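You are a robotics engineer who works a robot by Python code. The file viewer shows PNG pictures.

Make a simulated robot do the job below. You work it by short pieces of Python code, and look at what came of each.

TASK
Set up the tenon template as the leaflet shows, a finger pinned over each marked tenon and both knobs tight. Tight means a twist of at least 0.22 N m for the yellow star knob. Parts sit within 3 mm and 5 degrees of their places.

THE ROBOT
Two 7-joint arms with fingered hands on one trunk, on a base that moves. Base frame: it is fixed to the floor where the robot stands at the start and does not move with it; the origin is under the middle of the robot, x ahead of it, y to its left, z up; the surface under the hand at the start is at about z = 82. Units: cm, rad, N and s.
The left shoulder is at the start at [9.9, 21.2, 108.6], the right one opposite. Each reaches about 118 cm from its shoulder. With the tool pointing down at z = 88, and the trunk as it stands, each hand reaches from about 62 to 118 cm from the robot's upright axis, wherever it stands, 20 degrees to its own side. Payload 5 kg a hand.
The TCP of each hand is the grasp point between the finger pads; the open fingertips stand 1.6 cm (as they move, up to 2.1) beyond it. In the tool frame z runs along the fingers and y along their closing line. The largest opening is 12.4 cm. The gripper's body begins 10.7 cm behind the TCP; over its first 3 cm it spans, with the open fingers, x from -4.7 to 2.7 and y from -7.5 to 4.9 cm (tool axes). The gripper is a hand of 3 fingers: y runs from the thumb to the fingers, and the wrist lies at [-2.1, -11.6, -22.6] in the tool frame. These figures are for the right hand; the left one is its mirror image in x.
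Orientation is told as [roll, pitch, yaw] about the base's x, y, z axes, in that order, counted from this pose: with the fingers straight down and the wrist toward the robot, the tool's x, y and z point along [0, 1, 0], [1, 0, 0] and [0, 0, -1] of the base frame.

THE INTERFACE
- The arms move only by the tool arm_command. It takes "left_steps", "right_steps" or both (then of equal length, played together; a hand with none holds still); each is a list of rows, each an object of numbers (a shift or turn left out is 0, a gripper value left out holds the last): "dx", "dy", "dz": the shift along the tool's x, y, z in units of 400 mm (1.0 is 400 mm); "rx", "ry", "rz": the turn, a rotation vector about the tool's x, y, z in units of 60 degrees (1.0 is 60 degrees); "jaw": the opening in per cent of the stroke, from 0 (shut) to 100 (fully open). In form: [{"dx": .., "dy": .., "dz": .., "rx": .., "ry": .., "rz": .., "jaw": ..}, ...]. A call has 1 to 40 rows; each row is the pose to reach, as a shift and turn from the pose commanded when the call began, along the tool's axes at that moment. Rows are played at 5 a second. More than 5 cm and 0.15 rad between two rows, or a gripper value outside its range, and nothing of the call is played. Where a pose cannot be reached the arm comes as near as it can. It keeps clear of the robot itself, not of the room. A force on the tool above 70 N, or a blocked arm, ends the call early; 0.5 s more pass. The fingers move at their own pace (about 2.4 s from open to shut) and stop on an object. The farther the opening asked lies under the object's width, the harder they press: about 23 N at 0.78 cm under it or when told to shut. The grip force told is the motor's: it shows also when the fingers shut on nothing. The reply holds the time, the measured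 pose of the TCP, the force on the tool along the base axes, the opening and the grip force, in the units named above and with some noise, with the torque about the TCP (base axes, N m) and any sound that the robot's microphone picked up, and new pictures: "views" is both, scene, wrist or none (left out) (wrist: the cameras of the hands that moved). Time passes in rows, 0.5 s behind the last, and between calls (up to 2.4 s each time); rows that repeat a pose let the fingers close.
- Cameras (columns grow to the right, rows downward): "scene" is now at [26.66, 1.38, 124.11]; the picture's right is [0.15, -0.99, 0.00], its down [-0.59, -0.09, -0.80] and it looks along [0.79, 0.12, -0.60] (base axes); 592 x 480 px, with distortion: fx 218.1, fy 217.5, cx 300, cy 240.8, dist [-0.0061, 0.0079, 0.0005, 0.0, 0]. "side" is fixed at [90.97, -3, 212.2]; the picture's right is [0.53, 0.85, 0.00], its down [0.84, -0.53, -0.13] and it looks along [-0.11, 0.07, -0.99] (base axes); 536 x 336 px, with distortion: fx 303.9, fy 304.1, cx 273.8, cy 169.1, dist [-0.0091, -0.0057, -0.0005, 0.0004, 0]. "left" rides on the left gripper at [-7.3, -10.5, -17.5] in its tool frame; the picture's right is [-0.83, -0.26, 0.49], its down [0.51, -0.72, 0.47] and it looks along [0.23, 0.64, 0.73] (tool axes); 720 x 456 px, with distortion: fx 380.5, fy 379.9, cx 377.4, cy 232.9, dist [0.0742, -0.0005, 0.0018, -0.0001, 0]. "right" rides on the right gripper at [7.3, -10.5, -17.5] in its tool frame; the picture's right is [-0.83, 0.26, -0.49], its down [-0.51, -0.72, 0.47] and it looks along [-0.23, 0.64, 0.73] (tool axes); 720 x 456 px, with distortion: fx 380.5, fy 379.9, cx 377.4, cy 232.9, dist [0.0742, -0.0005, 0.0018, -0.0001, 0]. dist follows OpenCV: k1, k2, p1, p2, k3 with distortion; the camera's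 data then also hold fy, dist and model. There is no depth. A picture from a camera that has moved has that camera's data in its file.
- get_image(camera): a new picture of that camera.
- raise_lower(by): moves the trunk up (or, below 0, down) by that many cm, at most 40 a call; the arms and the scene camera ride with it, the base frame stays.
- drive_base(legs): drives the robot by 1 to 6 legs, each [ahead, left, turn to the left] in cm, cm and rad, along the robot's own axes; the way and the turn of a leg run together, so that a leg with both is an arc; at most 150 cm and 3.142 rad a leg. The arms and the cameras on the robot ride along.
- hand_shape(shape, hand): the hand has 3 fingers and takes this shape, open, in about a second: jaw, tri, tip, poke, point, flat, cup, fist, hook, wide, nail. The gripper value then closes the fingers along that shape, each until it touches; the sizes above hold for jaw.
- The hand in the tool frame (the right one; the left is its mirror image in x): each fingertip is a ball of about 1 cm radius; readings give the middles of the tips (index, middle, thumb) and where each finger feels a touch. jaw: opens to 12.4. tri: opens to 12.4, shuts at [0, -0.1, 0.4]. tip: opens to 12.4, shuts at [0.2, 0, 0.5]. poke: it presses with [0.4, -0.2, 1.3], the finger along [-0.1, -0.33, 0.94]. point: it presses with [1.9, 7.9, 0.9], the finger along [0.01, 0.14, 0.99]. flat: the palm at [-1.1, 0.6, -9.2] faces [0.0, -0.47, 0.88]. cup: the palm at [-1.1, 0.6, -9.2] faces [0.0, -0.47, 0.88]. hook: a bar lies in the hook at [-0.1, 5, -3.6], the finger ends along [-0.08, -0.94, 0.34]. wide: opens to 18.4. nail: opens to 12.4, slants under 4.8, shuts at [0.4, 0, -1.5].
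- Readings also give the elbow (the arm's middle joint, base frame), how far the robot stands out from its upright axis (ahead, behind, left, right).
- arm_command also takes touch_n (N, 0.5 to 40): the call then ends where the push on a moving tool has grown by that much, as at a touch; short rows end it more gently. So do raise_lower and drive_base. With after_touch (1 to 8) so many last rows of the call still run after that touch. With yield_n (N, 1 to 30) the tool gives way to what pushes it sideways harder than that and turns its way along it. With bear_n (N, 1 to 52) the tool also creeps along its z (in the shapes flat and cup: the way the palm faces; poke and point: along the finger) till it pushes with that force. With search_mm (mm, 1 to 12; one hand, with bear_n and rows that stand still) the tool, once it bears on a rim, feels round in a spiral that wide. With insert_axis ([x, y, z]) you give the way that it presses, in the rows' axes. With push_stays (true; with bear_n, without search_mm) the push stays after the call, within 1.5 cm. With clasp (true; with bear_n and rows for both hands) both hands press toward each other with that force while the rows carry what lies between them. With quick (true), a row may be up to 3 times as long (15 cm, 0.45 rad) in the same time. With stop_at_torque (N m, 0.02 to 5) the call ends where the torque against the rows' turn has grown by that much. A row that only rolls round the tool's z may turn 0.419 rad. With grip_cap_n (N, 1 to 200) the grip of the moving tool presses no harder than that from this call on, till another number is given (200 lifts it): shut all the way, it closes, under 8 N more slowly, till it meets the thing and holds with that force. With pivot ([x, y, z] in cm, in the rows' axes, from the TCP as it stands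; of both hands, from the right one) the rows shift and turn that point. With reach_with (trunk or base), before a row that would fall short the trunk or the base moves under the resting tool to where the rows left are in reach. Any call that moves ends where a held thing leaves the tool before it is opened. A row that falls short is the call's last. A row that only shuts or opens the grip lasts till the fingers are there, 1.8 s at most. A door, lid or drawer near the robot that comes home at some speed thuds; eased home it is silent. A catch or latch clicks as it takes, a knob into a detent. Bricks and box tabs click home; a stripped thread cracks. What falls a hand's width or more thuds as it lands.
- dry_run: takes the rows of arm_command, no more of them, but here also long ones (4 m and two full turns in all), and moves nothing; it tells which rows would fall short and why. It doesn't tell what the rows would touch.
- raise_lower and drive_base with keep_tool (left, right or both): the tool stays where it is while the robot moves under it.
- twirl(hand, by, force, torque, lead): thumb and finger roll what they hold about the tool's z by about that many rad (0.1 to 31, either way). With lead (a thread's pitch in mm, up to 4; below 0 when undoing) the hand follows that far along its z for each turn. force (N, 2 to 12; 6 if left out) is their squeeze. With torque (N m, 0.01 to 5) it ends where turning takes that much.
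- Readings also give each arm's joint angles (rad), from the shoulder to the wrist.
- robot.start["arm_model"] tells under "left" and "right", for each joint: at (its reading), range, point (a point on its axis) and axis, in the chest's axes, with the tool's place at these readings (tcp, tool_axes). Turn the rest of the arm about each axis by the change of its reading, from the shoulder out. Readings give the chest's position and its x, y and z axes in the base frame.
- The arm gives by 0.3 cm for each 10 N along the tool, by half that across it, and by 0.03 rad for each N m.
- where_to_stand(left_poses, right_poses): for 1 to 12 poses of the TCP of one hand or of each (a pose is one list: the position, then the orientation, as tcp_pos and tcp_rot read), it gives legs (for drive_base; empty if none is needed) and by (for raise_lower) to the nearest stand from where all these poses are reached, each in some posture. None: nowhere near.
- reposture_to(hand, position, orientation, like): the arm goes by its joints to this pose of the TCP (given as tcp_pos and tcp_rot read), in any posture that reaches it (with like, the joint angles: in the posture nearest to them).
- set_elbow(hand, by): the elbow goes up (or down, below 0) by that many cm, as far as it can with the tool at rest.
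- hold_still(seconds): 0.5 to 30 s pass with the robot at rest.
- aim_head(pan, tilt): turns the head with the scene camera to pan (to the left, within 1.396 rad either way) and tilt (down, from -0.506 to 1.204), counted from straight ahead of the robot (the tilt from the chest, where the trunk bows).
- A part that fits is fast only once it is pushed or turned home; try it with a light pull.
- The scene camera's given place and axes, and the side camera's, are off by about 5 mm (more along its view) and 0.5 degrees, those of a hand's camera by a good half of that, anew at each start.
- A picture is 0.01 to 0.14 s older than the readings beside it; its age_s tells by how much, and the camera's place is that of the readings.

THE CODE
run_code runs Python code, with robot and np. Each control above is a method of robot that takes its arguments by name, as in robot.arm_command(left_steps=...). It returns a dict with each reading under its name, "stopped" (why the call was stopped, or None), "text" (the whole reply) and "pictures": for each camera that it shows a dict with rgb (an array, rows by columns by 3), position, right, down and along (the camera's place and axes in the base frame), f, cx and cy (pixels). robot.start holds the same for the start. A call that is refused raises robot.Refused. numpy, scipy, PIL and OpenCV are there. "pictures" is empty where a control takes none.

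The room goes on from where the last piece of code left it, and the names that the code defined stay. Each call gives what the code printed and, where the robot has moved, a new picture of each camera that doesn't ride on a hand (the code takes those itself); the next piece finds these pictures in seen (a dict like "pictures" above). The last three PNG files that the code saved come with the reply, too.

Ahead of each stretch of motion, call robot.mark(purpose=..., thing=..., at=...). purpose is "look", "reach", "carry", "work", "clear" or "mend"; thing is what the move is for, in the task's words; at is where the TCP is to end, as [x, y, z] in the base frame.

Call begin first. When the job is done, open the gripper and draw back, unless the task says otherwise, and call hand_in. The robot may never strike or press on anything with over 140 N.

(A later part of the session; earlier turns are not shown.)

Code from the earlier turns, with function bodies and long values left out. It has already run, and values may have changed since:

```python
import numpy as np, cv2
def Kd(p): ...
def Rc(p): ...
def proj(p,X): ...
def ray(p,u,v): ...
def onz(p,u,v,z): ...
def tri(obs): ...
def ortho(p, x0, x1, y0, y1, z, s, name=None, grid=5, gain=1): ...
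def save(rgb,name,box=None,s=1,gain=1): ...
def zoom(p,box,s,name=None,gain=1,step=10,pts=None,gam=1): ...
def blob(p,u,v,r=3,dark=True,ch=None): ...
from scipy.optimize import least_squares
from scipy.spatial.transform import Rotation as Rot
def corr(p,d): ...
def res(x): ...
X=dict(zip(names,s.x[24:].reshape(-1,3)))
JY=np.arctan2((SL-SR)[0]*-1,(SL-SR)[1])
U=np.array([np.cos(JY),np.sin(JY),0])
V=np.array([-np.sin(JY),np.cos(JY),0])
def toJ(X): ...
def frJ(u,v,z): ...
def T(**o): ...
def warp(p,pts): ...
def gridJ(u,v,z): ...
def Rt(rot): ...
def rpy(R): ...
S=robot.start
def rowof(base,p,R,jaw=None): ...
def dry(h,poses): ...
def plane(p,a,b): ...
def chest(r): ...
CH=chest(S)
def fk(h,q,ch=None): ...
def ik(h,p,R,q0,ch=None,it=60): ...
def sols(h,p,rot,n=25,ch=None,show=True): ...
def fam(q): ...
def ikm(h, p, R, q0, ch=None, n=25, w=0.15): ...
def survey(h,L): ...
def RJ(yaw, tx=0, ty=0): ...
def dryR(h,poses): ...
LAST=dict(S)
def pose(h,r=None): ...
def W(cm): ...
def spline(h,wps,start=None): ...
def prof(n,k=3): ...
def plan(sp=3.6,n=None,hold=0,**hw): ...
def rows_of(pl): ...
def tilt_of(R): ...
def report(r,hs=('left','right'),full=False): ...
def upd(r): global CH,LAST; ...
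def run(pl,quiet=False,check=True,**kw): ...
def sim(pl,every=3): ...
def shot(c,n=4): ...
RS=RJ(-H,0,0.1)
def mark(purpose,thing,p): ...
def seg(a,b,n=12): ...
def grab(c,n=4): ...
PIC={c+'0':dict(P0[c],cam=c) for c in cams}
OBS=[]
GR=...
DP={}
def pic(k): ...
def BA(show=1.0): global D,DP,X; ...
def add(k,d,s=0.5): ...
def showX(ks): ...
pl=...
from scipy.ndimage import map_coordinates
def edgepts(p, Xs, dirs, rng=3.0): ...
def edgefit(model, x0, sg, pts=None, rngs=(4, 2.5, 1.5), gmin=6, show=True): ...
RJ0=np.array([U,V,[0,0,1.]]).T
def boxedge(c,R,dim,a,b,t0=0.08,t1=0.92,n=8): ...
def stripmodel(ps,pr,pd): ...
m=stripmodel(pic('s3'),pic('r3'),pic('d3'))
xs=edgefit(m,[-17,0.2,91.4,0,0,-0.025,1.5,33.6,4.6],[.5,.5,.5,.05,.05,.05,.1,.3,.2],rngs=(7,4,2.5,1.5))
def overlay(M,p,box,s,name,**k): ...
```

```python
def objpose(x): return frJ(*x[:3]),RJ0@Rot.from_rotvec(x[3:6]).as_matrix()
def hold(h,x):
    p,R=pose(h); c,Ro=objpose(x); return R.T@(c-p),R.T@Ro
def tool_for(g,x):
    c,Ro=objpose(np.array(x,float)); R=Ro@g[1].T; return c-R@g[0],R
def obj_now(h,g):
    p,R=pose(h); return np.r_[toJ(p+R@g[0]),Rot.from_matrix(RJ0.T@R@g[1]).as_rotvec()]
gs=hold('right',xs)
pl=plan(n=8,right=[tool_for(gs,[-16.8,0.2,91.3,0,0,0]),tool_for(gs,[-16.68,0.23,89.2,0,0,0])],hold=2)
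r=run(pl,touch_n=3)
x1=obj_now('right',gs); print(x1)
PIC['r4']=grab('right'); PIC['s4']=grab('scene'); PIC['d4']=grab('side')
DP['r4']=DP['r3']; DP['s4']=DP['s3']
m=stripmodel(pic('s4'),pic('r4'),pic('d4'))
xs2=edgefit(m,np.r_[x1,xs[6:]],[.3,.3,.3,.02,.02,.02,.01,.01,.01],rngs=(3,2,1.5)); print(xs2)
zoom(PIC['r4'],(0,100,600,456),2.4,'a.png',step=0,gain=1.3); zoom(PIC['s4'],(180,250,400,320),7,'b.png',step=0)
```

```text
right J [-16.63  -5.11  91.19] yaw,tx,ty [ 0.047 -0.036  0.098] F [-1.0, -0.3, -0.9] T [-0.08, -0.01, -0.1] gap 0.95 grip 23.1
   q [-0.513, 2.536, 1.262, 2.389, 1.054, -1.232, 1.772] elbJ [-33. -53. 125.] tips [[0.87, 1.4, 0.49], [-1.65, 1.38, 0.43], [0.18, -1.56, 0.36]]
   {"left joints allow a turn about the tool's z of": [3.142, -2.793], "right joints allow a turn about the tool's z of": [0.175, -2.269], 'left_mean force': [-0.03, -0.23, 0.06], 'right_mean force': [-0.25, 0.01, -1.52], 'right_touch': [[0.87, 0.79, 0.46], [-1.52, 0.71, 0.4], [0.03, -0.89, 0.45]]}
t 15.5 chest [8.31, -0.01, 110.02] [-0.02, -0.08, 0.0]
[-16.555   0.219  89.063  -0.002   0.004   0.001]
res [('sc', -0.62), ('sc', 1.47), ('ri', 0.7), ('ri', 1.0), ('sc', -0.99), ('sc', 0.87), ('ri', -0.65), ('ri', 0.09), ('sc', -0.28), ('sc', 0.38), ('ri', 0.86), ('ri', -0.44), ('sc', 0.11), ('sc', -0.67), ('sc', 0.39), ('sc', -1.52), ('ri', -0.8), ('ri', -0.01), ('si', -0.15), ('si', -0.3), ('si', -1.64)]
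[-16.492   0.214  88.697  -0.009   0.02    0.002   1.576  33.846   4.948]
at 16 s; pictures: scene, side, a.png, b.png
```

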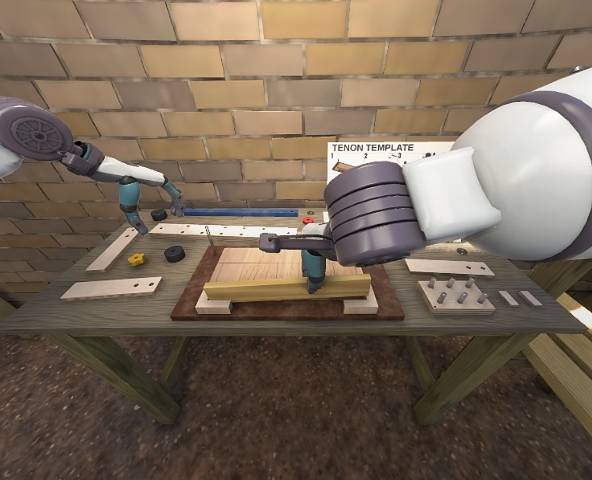

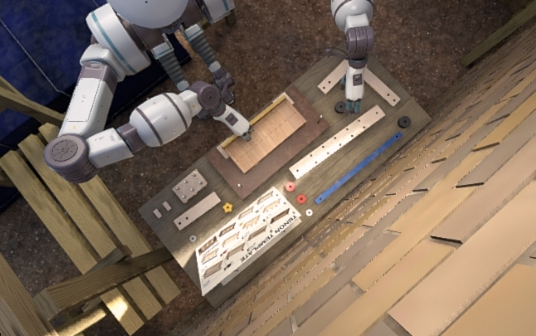

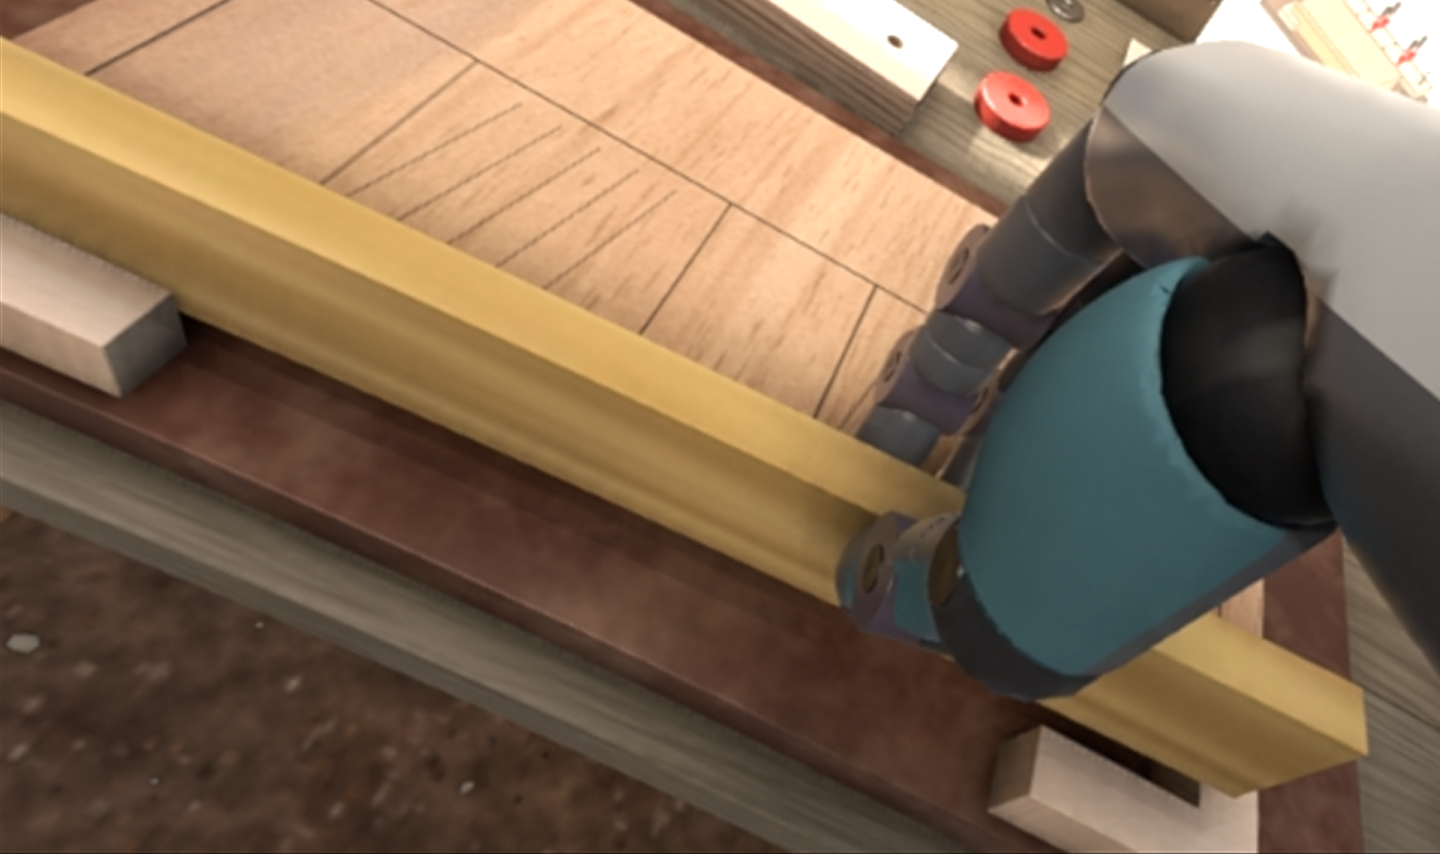

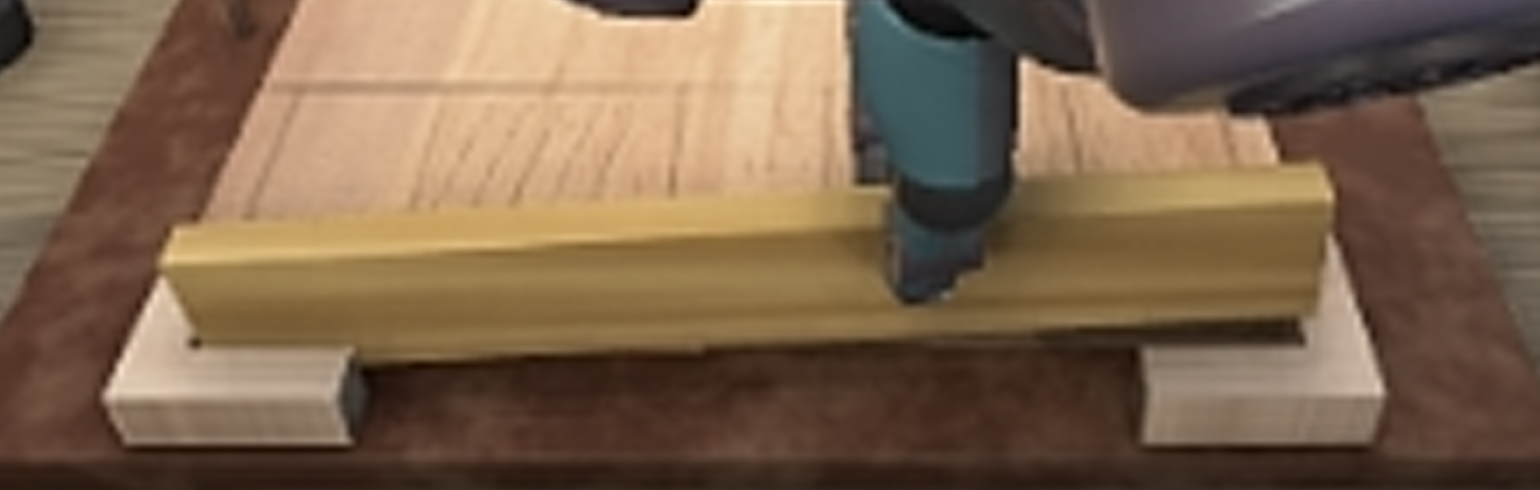

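```python
def stripmodel2(ps,pr,pd):
    def m(x):
        c=frJ(*x[:3]); R=RJ0@Rot.from_rotvec(x[3:6]).as_matrix(); dim=x[6:9]; o=[]
        e=lambda p,*a,**k:o.append((p,)+boxedge(c,R,dim,*a,**k))
        for (uu,zz) in[(1,1),(-1,1),(-1,-1)]:
            e(ps,(uu,1,zz),(uu,-1,zz),.03 if zz>0 else .2,.55); e(ps,(uu,1,zz),(uu,-1,zz),.78,.97 if zz>0 else .83,4)
            e(pr,(uu,1,zz),(uu,-1,zz),.15 if zz>0 else .2,.56); e(pr,(uu,1,zz),(uu,-1,zz),.92,.98,4)
        for vv in(1,-1):
            e(ps,(-1,vv,1),(-1,vv,-1),.15,.6,4); e(ps,(-1,vv,1),(1,vv,1),.3,.7,2)
        e(pr,(-1,-1,1),(-1,-1,-1),.15,.85,4); e(pr,(-1,-1,1),(1,-1,1),.2,.8,3)
        return o
    return m
m=stripmodel2(pic('s4'),pic('r4'),None)
xs2=edgefit(m,np.r_[-16.55,0.1,88.7,-0.065,0,0,xs[6:]],[.3,.3,.3,.03,.02,.02,.01,.01,.01],rngs=(6,4,3,2,1.5)); print(xs2)
c,R=objpose(xs2)
for a in [(-1,1,-1),(1,1,-1),(-1,-1,-1),(1,-1,-1),(1,1,1),(1,-1,1)]: print(a,toJ(c+R@(np.array(a)*xs2[6:]/2)))
overlay(m(xs2),pic('r4'),(0,100,600,456),2.4,'a.png'); overlay(m(xs2),pic('s4'),(180,250,400,320),7,'b.png')
print(toJ(onz(pic('r4'),499.5,436,86.25)))
```

```text
res [('sc', -0.32), ('sc', -0.14), ('ri', 0.03), ('ri', 0.36), ('sc', -0.34), ('sc', -0.24), ('ri', 0.0), ('ri', 0.05), ('sc', -0.31), ('sc', -0.23), ('ri', 0.28), ('ri', -0.36), ('sc', -0.36), ('sc', 0.36), ('sc', 0.49), ('sc', -0.27), ('ri', -0.06), ('ri', -0.07)]
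[-16.384   0.077  88.647  -0.066   0.006   0.009   1.582  33.852   4.947]
(-1, 1, -1) [-17.341  16.796  85.072]
(1, 1, -1) [-15.76   16.809  85.061]
(-1, -1, -1) [-17.039 -16.981  87.297]
(1, -1, -1) [-15.457 -16.968  87.287]
(1, 1, 1) [-15.729  17.135  89.998]
(1, -1, 1) [-15.427 -16.642  92.223]
[-17.23 -16.68  86.25]
at 16 s; pictures: a.png, b.png
```

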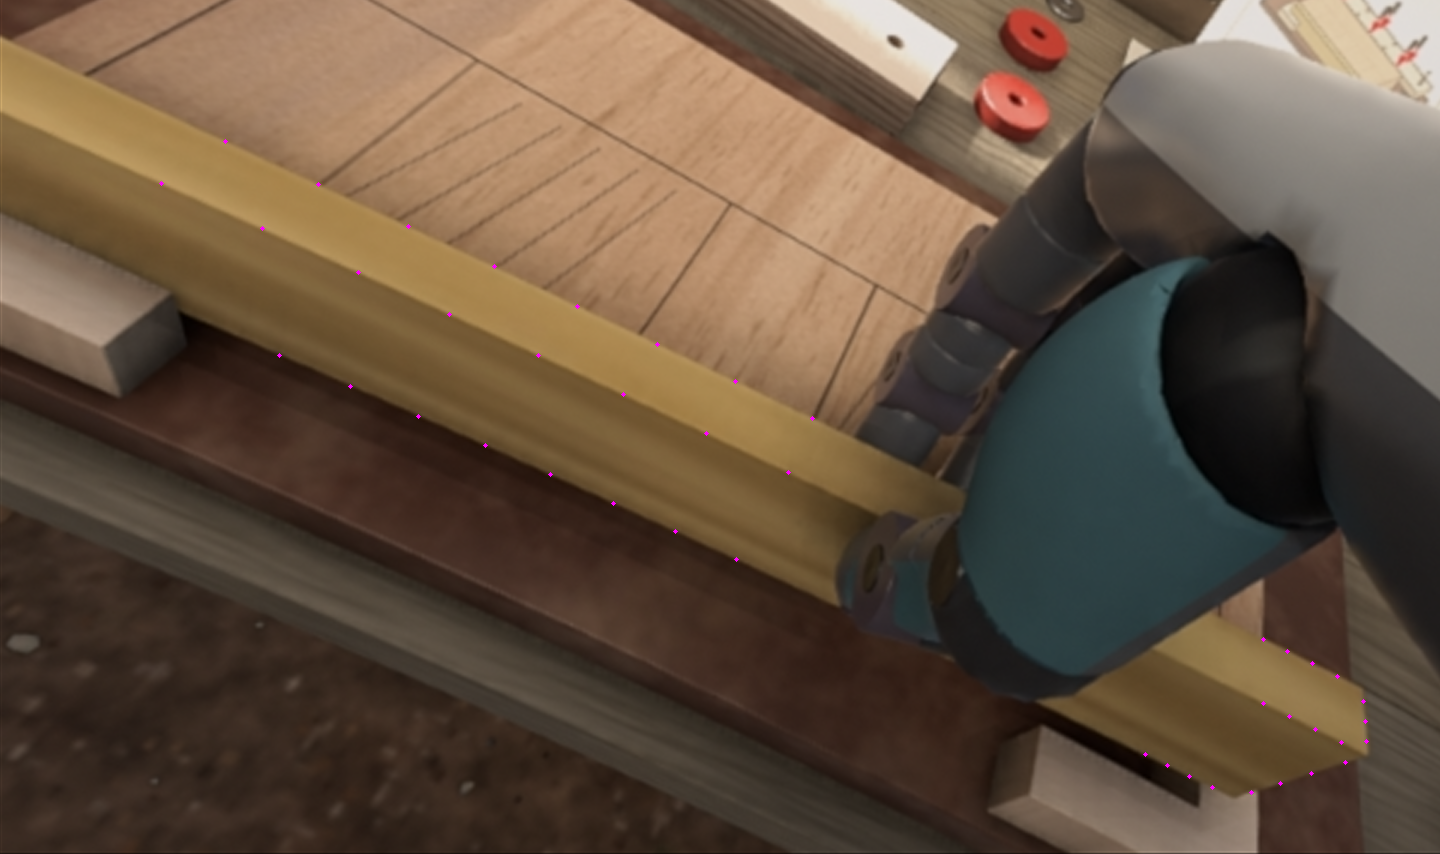

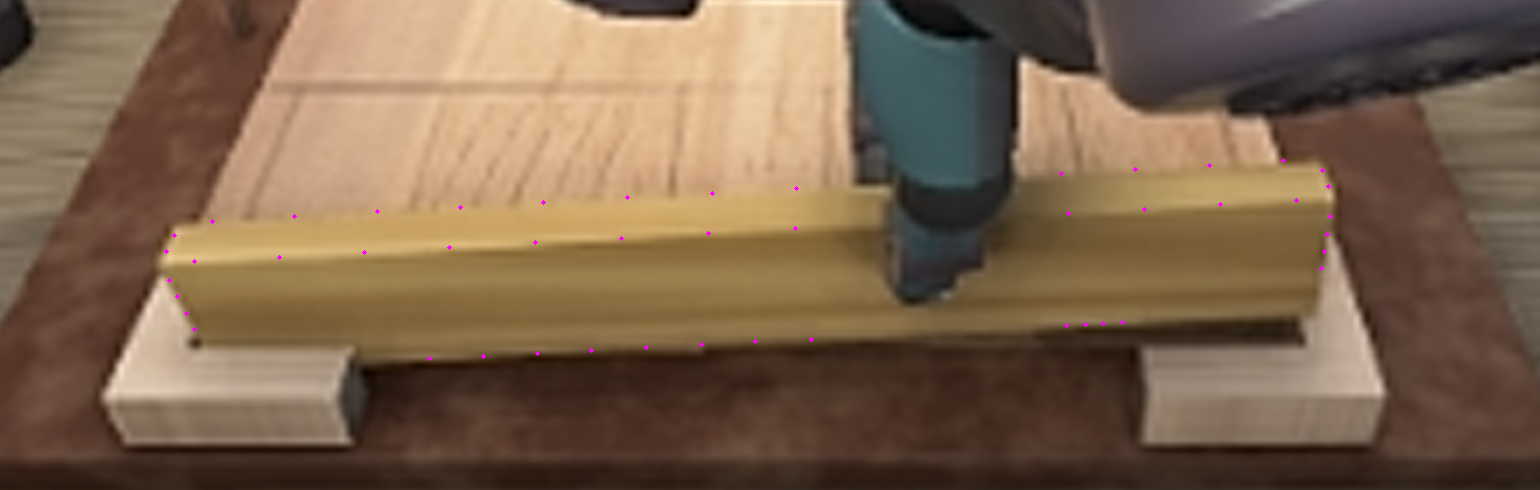

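```python
gs=hold('right',xs2)
xa=xs2[:6].copy(); xa[1]+=0.46; xa[3]=-0.055; xa[2]-=0.12; xa[0]-=0.02; xa[5]-=0.003
xb=xa.copy(); xb[3]=-0.016; xb[2]=88.1; xb[1]+=0.0
print([toJ(tool_for(gs,x)[0]) for x in(xa,xb)])
pl=plan(n=8,right=[tool_for(gs,xa),tool_for(gs,xb)],hold=2)
r=run(pl,touch_n=5)
x1=obj_now('right',gs); print(x1)
PIC['r5']=grab('right'); PIC['s5']=grab('scene')
zoom(PIC['r5'],(0,100,600,456),2.4,'a.png',step=0,gain=1.3); zoom(PIC['s5'],(180,250,400,320),7,'b.png',step=0)
```

```text
[array([-16.67 ,  -4.675,  91.014]), array([-16.67 ,  -4.768,  90.381])]
STOPPED: stopped in row 10 (right hand): the force on the tool changed by as much as was asked; the commanded pose now lies on the row's line, as far along as the tool got
right J [-16.78  -4.88  90.5 ] yaw,tx,ty [ 0.046 -0.043  0.145] F [1.1, -1.4, 0.5] T [-0.09, -0.04, -0.09] gap 0.94 grip 23.1
   q [-0.538, 2.515, 1.257, 2.402, 1.005, -1.199, 1.801] elbJ [-33. -53. 124.] tips [[0.87, 1.4, 0.49], [-1.65, 1.38, 0.43], [-0.03, -1.62, 0.31]]
   {"left joints allow a turn about the tool's z of": [3.142, -2.793], "right joints allow a turn about the tool's z of": [0.175, -0.873], 'left_mean force': [0.0, 0.06, -0.51], 'right_mean force': [1.17, -2.33, 1.73], 'right_touch': [[0.89, 0.8, 0.47], [-1.52, 0.68, 0.66], [0.05, -0.86, 0.41]], 'stopped in row 10 (right hand)': "the force on the tool changed by as much as was asked; the commanded pose now lies on the row's line, as far along as the tool got"}
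t 18.3 chest [8.31, -0.02, 110.02] [-0.02, -0.08, 0.0]
[-16.525   0.425  88.206  -0.019   0.001   0.01 ]
at 18 s; pictures: scene, side, a.png, b.png
```

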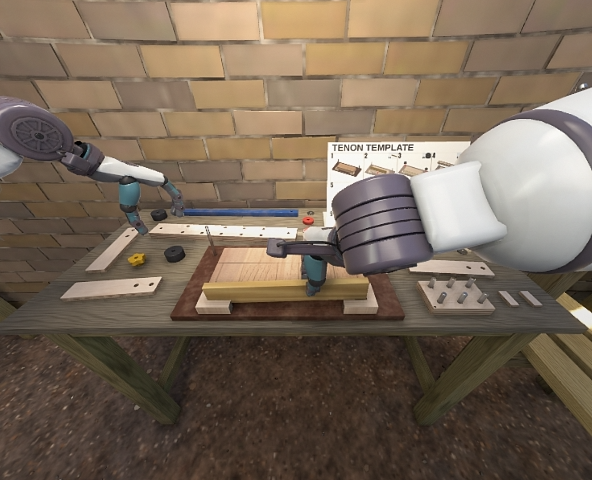

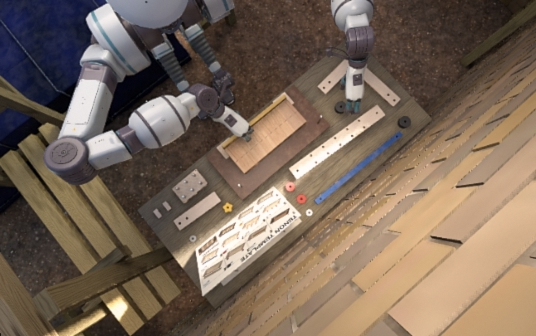

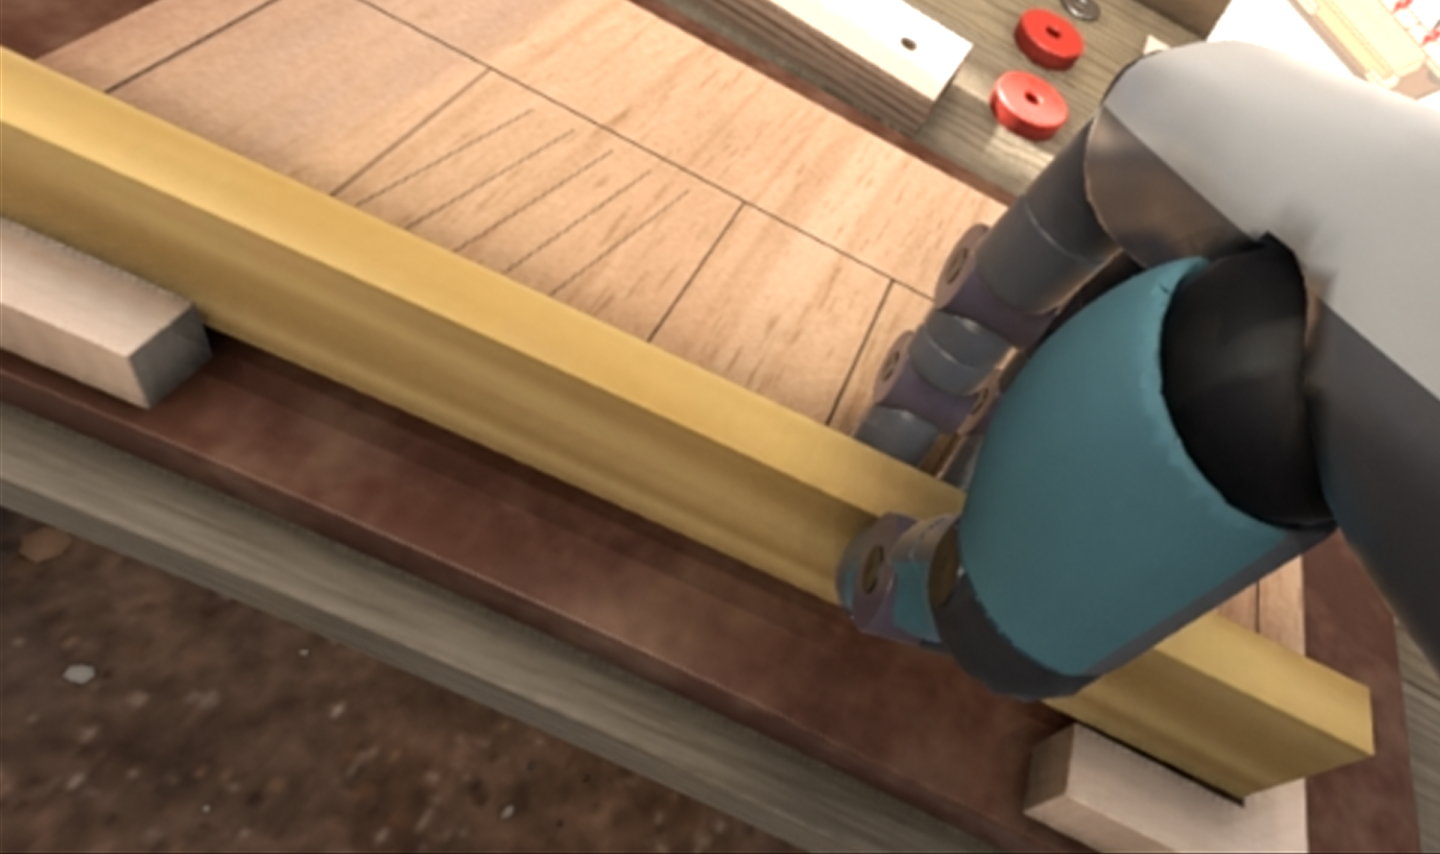

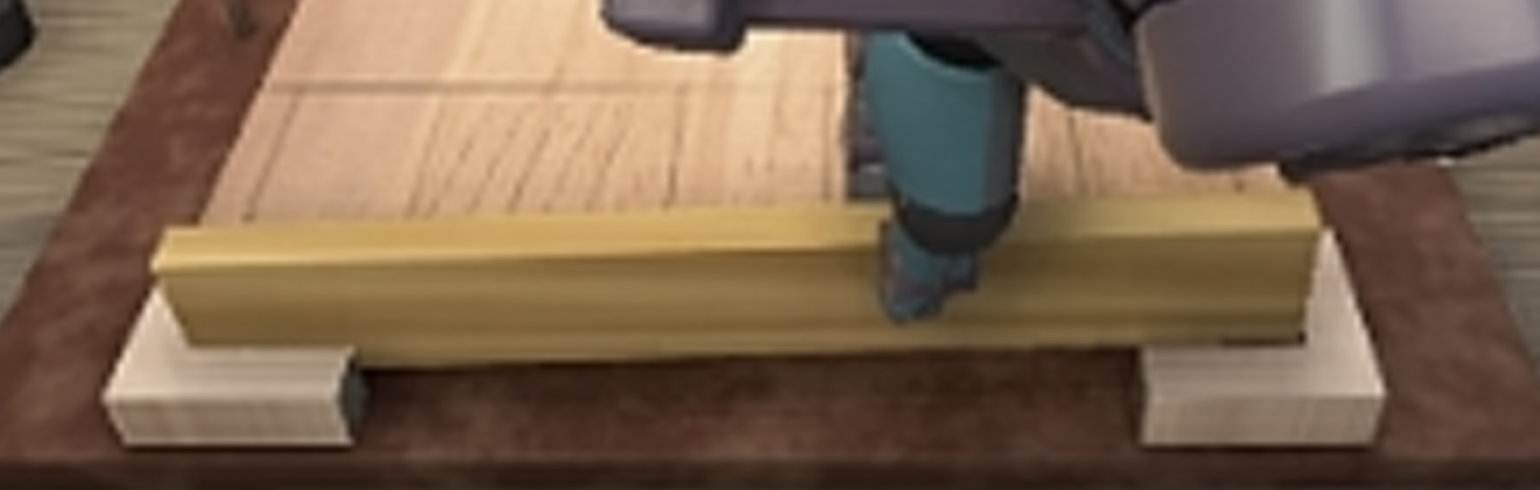

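```python
zoom(PIC['r5'],(470,380,580,456),12,'a.png',gain=1.3)
m=stripmodel2(pic('s5'),pic('r5'),None)
xs3=edgefit(m,np.r_[x1,xs[6:]]+[0,0,0,-.01,0,0,0,0,0],[.3,.3,.3,.03,.02,.02,.01,.01,.01],rngs=(4,3,2,1.5)); print(xs3)
c,R=objpose(xs3)
for a in [(-1,1,-1),(1,1,-1),(-1,-1,-1),(1,-1,-1),(1,1,1),(1,-1,1)]: print(a,toJ(c+R@(np.array(a)*xs2[6:]/2)))
print(toJ(onz(pic('r5'),518,435,86.25)))
```

```text
res [('sc', -0.03), ('sc', 0.13), ('ri', -0.05), ('ri', 0.12), ('sc', -0.19), ('sc', -0.23), ('ri', -0.02), ('ri', 0.07), ('sc', -0.05), ('sc', -0.4), ('ri', 0.24), ('ri', -0.22), ('sc', -0.04), ('sc', 0.23), ('sc', 0.24), ('sc', -0.08), ('ri', -0.1), ('ri', -0.05)]
[-16.538   0.368  88.194  -0.038  -0.014   0.008   1.574  33.849   4.947]
(-1, 1, -1) [-17.415  17.182  85.071]
(1, 1, -1) [-15.833  17.194  85.093]
(-1, -1, -1) [-17.17  -16.644  86.352]
(1, -1, -1) [-15.589 -16.632  86.374]
(1, 1, 1) [-15.905  17.381  90.037]
(1, -1, 1) [-15.661 -16.446  91.317]
[-17.244 -16.806  86.25 ]
at 18 s; pictures: a.png
```

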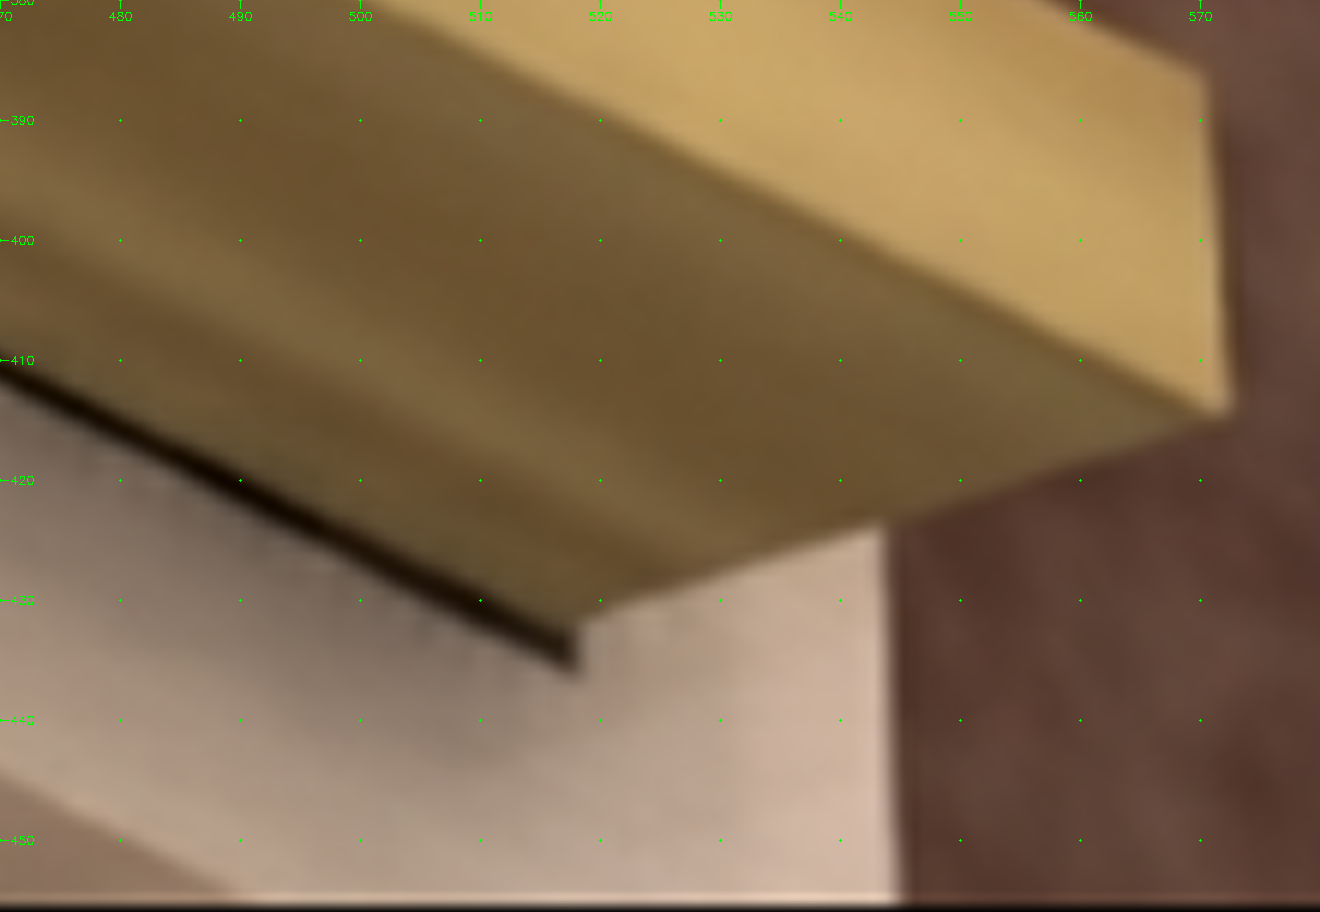

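```python
mark('clear','backing strip',pose('right')[0])
p_,R_=pose('right'); p_=p_+[0,0,0.05]
pl={'right':[(p_,R_,W(w)) for w in(1.0,1.3,1.6,1.9,2.3,2.6,2.6)]}
r=run(pl)
PIC['r6']=grab('right'); PIC['s6']=grab('scene')
zoom(PIC['r6'],(0,100,600,456),2.4,'a.png',step=0,gain=1.3); zoom(PIC['s6'],(180,250,400,320),7,'b.png',step=0)
```

```text
right J [-16.79  -4.88  90.53] yaw,tx,ty [ 0.046 -0.043  0.145] F [0.7, 0.0, -0.5] T [-0.01, 0.0, -0.01] gap 2.84 grip 0.1
   q [-0.538, 2.513, 1.257, 2.402, 1.007, -1.199, 1.799] elbJ [-33. -53. 124.] tips [[0.91, 2.24, 0.48], [-1.6, 2.24, 0.38], [0.04, -2.4, 0.33]]
   {"left joints allow a turn about the tool's z of": [3.142, -2.793], "right joints allow a turn about the tool's z of": [0.175, -0.873], 'left_mean force': [0.11, 0.03, -0.11], 'right_mean force': [-0.11, 0.04, 0.45], 'right_touch': [[0.89, 0.8, 0.47], [-1.52, 0.68, 0.66], [0.05, -0.86, 0.41]], 'stopped in row 10 (right hand)': "the force on the tool changed by as much as was asked; the commanded pose now lies on the row's line, as far along as the tool got"}
t 20.5 chest [8.3, -0.01, 110.02] [-0.02, -0.08, 0.0]
at 21 s; pictures: scene, side, a.png, b.png
```

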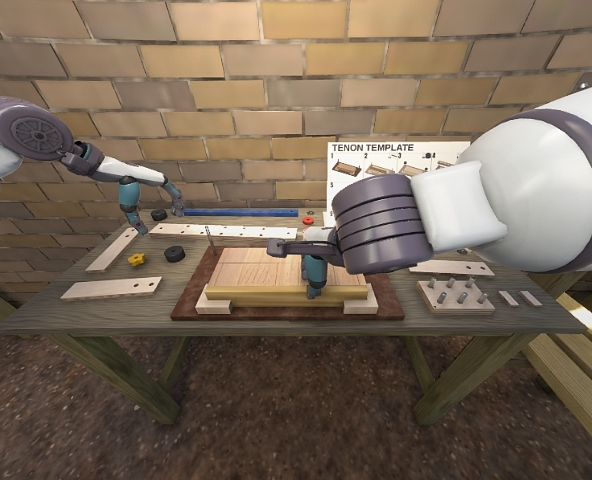

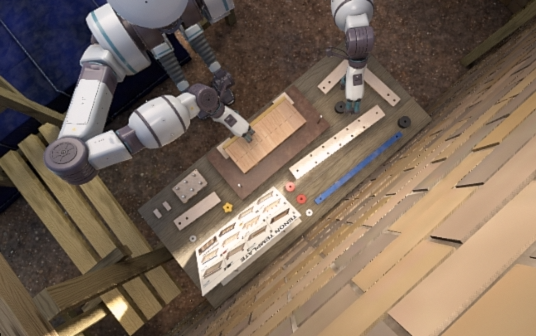

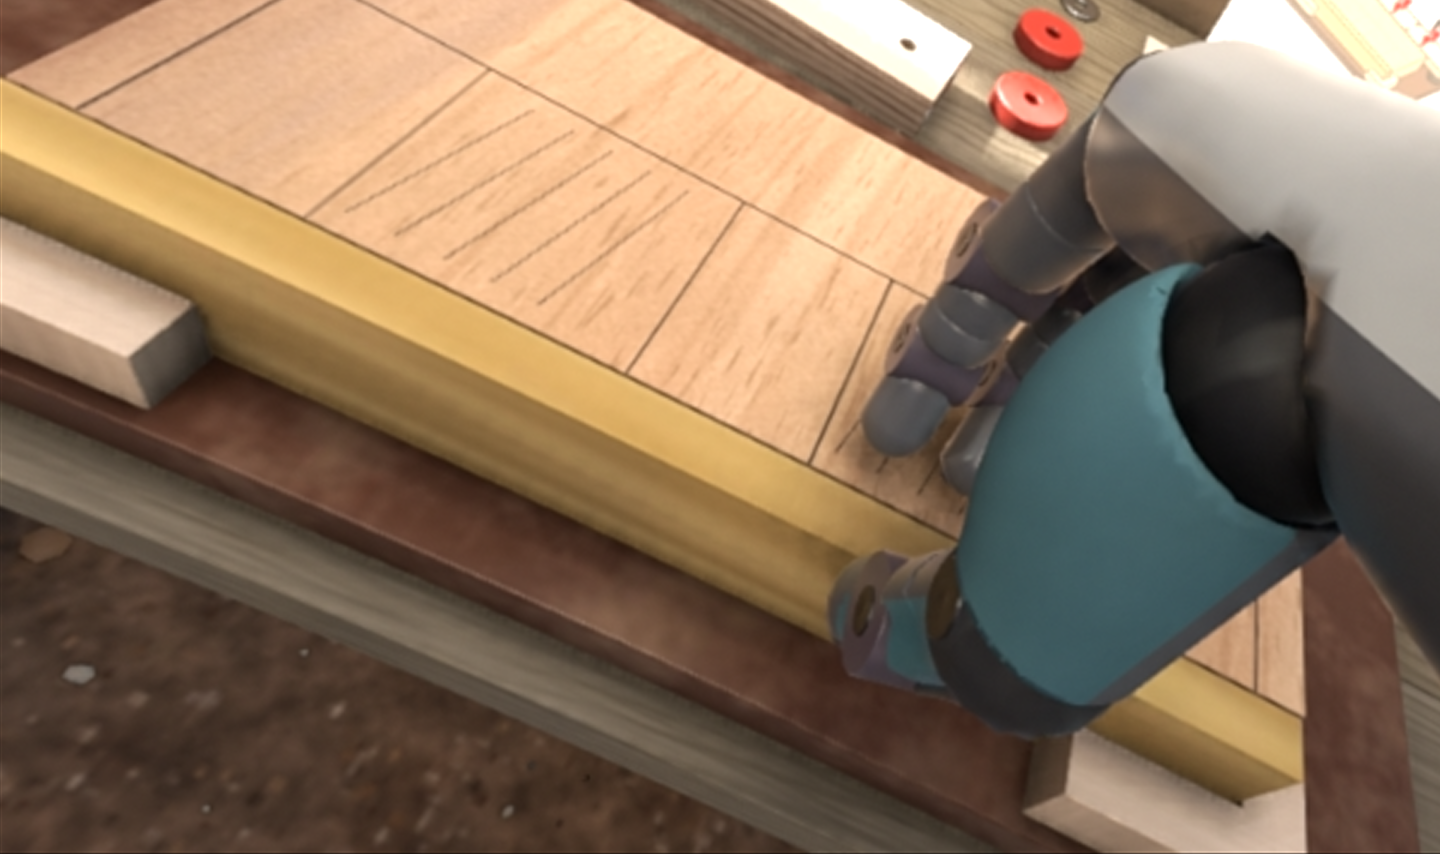

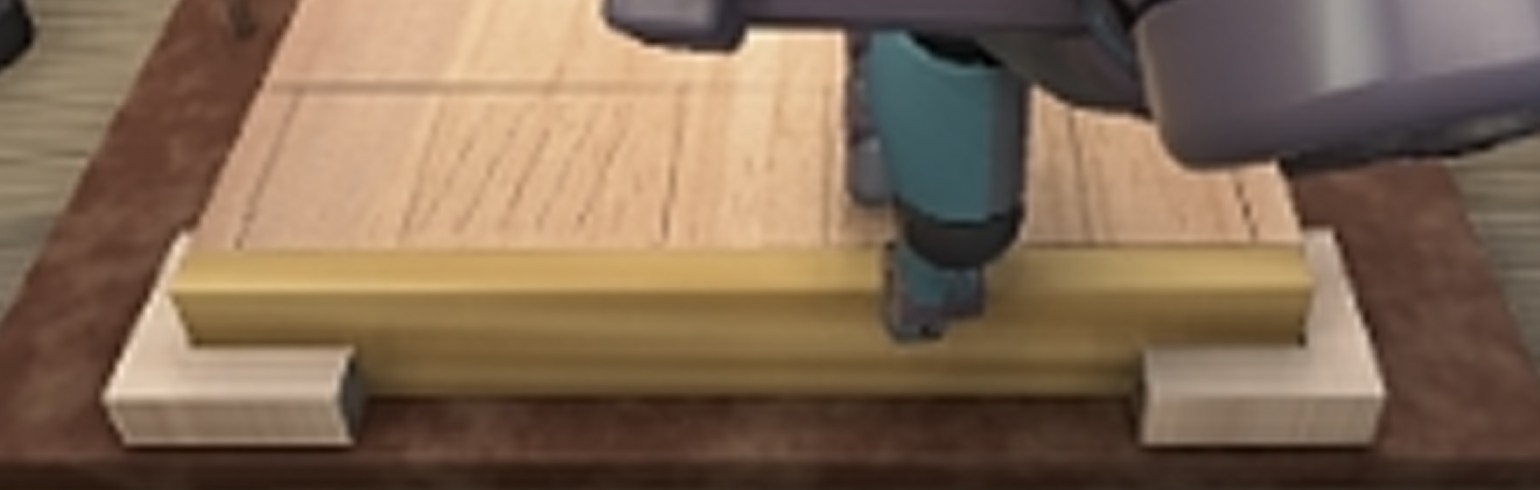

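```python
def upd(r):
    global LAST,CH
    LAST={k:v for k,v in LAST.items() if k in S}; LAST.update({k:v for k,v in r.items() if k!='pictures'}); CH=chest(LAST); return r
def report(r,hs=('left','right'),full=False):
    if r.get('stopped'): print('STOPPED:',r['stopped'])
    for h in hs:
        p,R=pose(h,r)
        print(h,'J',np.round(toJ(p),2),'yaw,tx,ty',tilt_of(R),'F',r.get(h+'_mean force',r[h+'_contact_force']),'T',r[h+'_ft_torque'],'gap',r[h+'_finger_gap'],'grip',r[h+'_grip_force'])
        print('   q',r[h+'_joint angles'],'elbJ',np.round(toJ(np.array(r[h+'_elbow']))),'tips',r[h+'_fingertips'],'touch',r.get(h+'_touch'))
    ex={k:v for k,v in r.items() if k not in S and k not in('pictures',) and not any(s in k for s in('allow a turn','mean force','_touch','stopped in'))}
    if ex: print('  ',ex)
    print('t',r['clock'])
def at_obj(c,R,off): return np.array(c)-R@np.array(off,float)
RL=RJ(-.5)
cb=X['blkN'].copy(); cb[2]=83.9
pg=at_obj(cb,RL,[0.3,0,0])
mark('reach','black spacer',pg)
pl=plan(sp=2.8,right=[(frJ(-17,-5.5,94),None,W(3.5)),(frJ(-18,-14,103),RJ(0),W(6))],left=[(pg+[0,0,4],RL,W(7)),(pg,RL,W(6.6))],hold=1)
pl['left']+=[(pg,RL,0.)]; pl['right']+=[pl['right'][-1]]
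r=run(pl)
PIC['l7']=grab('left'); zoom(PIC['l7'],(240,160,560,440),4,'a.png',step=20,gain=1.4)
```

```text
right J [-17.89 -13.95 102.82] yaw,tx,ty [ 0.    -0.001  0.002] F [0.19, 0.12, -0.03] T [-0.04, -0.01, -0.02] gap 5.86 grip 0.1
   q [-0.284, 2.354, 1.33, 2.365, 1.408, -1.314, 1.477] elbJ [-43. -58. 130.] tips [[0.86, 3.92, 0.49], [-1.57, 3.94, 0.35], [0.04, -3.95, 0.21]] touch None
left J [ 1.33 33.85 83.88] yaw,tx,ty [-0.504  0.003  0.002] F [0.04, -0.15, 0.04] T [-0.04, 0.0, 0.02] gap 4.11 grip 23.3
   q [1.538, 1.431, -0.895, 1.95, 1.405, -0.979, 0.15] elbJ [-46.  64. 105.] tips [[-0.91, 2.81, 0.51], [1.53, 2.89, 0.56], [-0.01, -3.29, 0.44]] touch [[-0.51, 2.18, 0.49], [1.34, 2.06, 0.45], [0.13, -2.52, 0.32]]
t 24.3
at 24 s; pictures: scene, side, a.png
```

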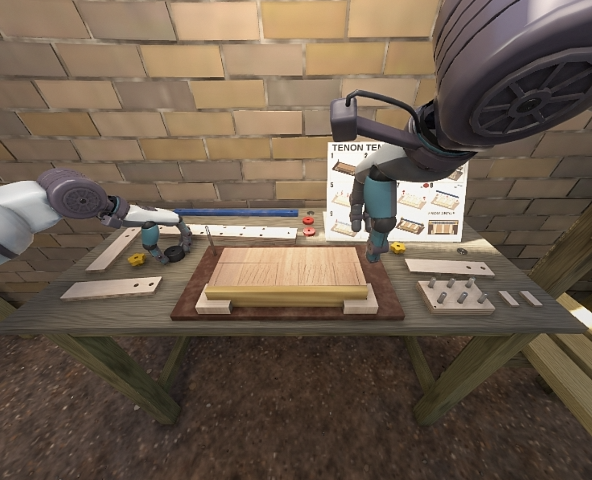

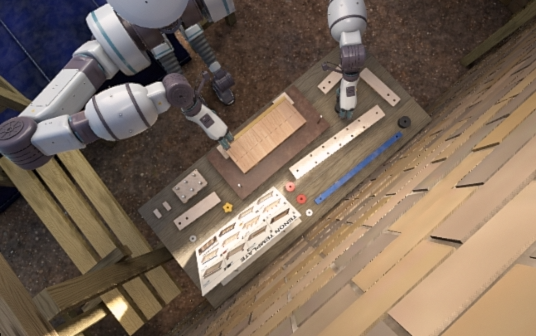

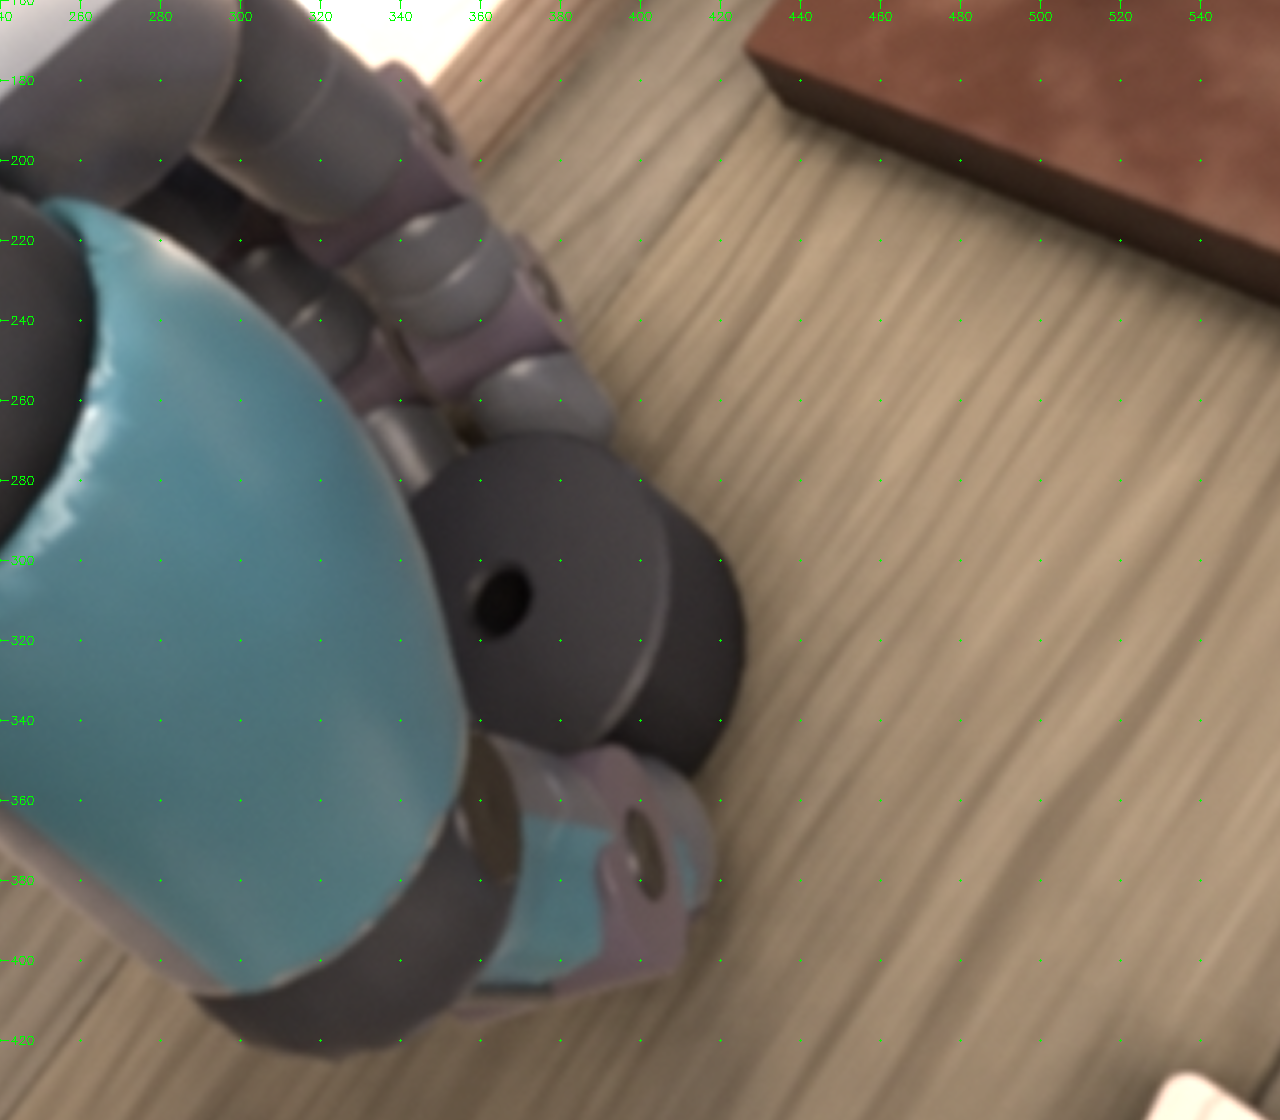

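```python
def toT(h,Xw):
    p,R=pose(h); return R.T@(np.asarray(Xw)-p)
def circ3(P_):
    P_=np.array(P_)[:,:2]; A=2*(P_[1:]-P_[0]); b=(P_[1:]**2).sum(1)-(P_[0]**2).sum(); c=np.linalg.solve(A,b); return c,np.linalg.norm(P_[0]-c)
hc=onz(pic('l7'),364.8,310.3,84.6); print(toJ(hc),toT('left',hc),circ3(LAST['left_touch']),circ3(LAST['left_fingertips']))
def circ(p,c,R,r,a0,a1,n=10):
    a=np.linspace(a0,a1,n); return (p,c+r*(np.cos(a)[:,None]*R[:,0]+np.sin(a)[:,None]*R[:,1]),-np.sin(a)[:,None]*R[:,0]+np.cos(a)[:,None]*R[:,1])
def discmodel(h,p,top=((50,140),(150,235)),hole=True,bot=(165,235)):
    p0,R0=pose(h)
    def m(x):
        # x: top centre in tool axes, tilts, radius, hole radius, height
        c=p0+R0@x[:3]; R=R0@Rot.from_rotvec([x[3],x[4],0]).as_matrix(); o=[]
        for a in top: o.append(circ(p,c,R,x[5],*np.radians(a),8))
        if hole: o.append(circ(p,c,R,x[6],0,2*np.pi*11/12,12))
        if bot: o.append(circ(p,c+R[:,2]*x[7],R,x[5],*np.radians(bot),8))
        return o
    return m
m=discmodel('left',pic('l7'))
xd=edgefit(m,np.r_[toT('left',hc),0,0,2.45,0.48,2.6],[.2,.2,.05,.005,.005,.2,.1,.1],gmin=2); print(xd)
overlay(m(xd),pic('l7'),(320,250,440,370),8,'a.png',gain=2)
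pp=frJ(-18,-42,103)
for m_,q,el in sols('right',pp,[0,0,JY],30,show=False):
    if fam(q)=='B-': print(round(m_,2),np.round(q,2),np.round(toJ(el)))
survey('right',[('park',pp,[0,0,JY]),('rail pick',frJ(10.4,1.3,84.5),[0,0,JY-.07])])
```

```text
[ 1.524 34.172 84.6  ] [ 0.379  0.016 -0.719] (array([ 0.271, -0.107]), np.float64(2.41679908160831)) (array([ 0.407, -0.112]), np.float64(3.2051925233895))
res [('le', -0.04), ('le', 0.0), ('le', -0.12), ('le', -0.12)]
[ 0.329 -0.011 -0.714  0.002  0.     2.474  0.448  2.346]
park
    A+ m 0.26 [ 0.58  2.09  0.21  2.25 -1.51  0.84 -2.38] [ 15. -62. 133.]
    A- m 0.26 [ 0.2   1.81  0.75  2.25  1.5  -1.17  0.76] [ 18. -67. 120.]
    B+ m 0.26 [ 2.35  1.39 -1.31  2.25 -1.72  1.39 -2.41] [ 21. -68. 112.]
rail pick
    B+ m 0.62 [ 2.15  0.28 -1.55  1.59 -2.23  1.38 -1.85] [ 57. -31. 107.]
    B- m 0.23 [ 1.52 -0.04 -0.67  1.59  0.16 -1.78  0.64] [ 49. -17.  81.]
at 24 s; pictures: a.png
```

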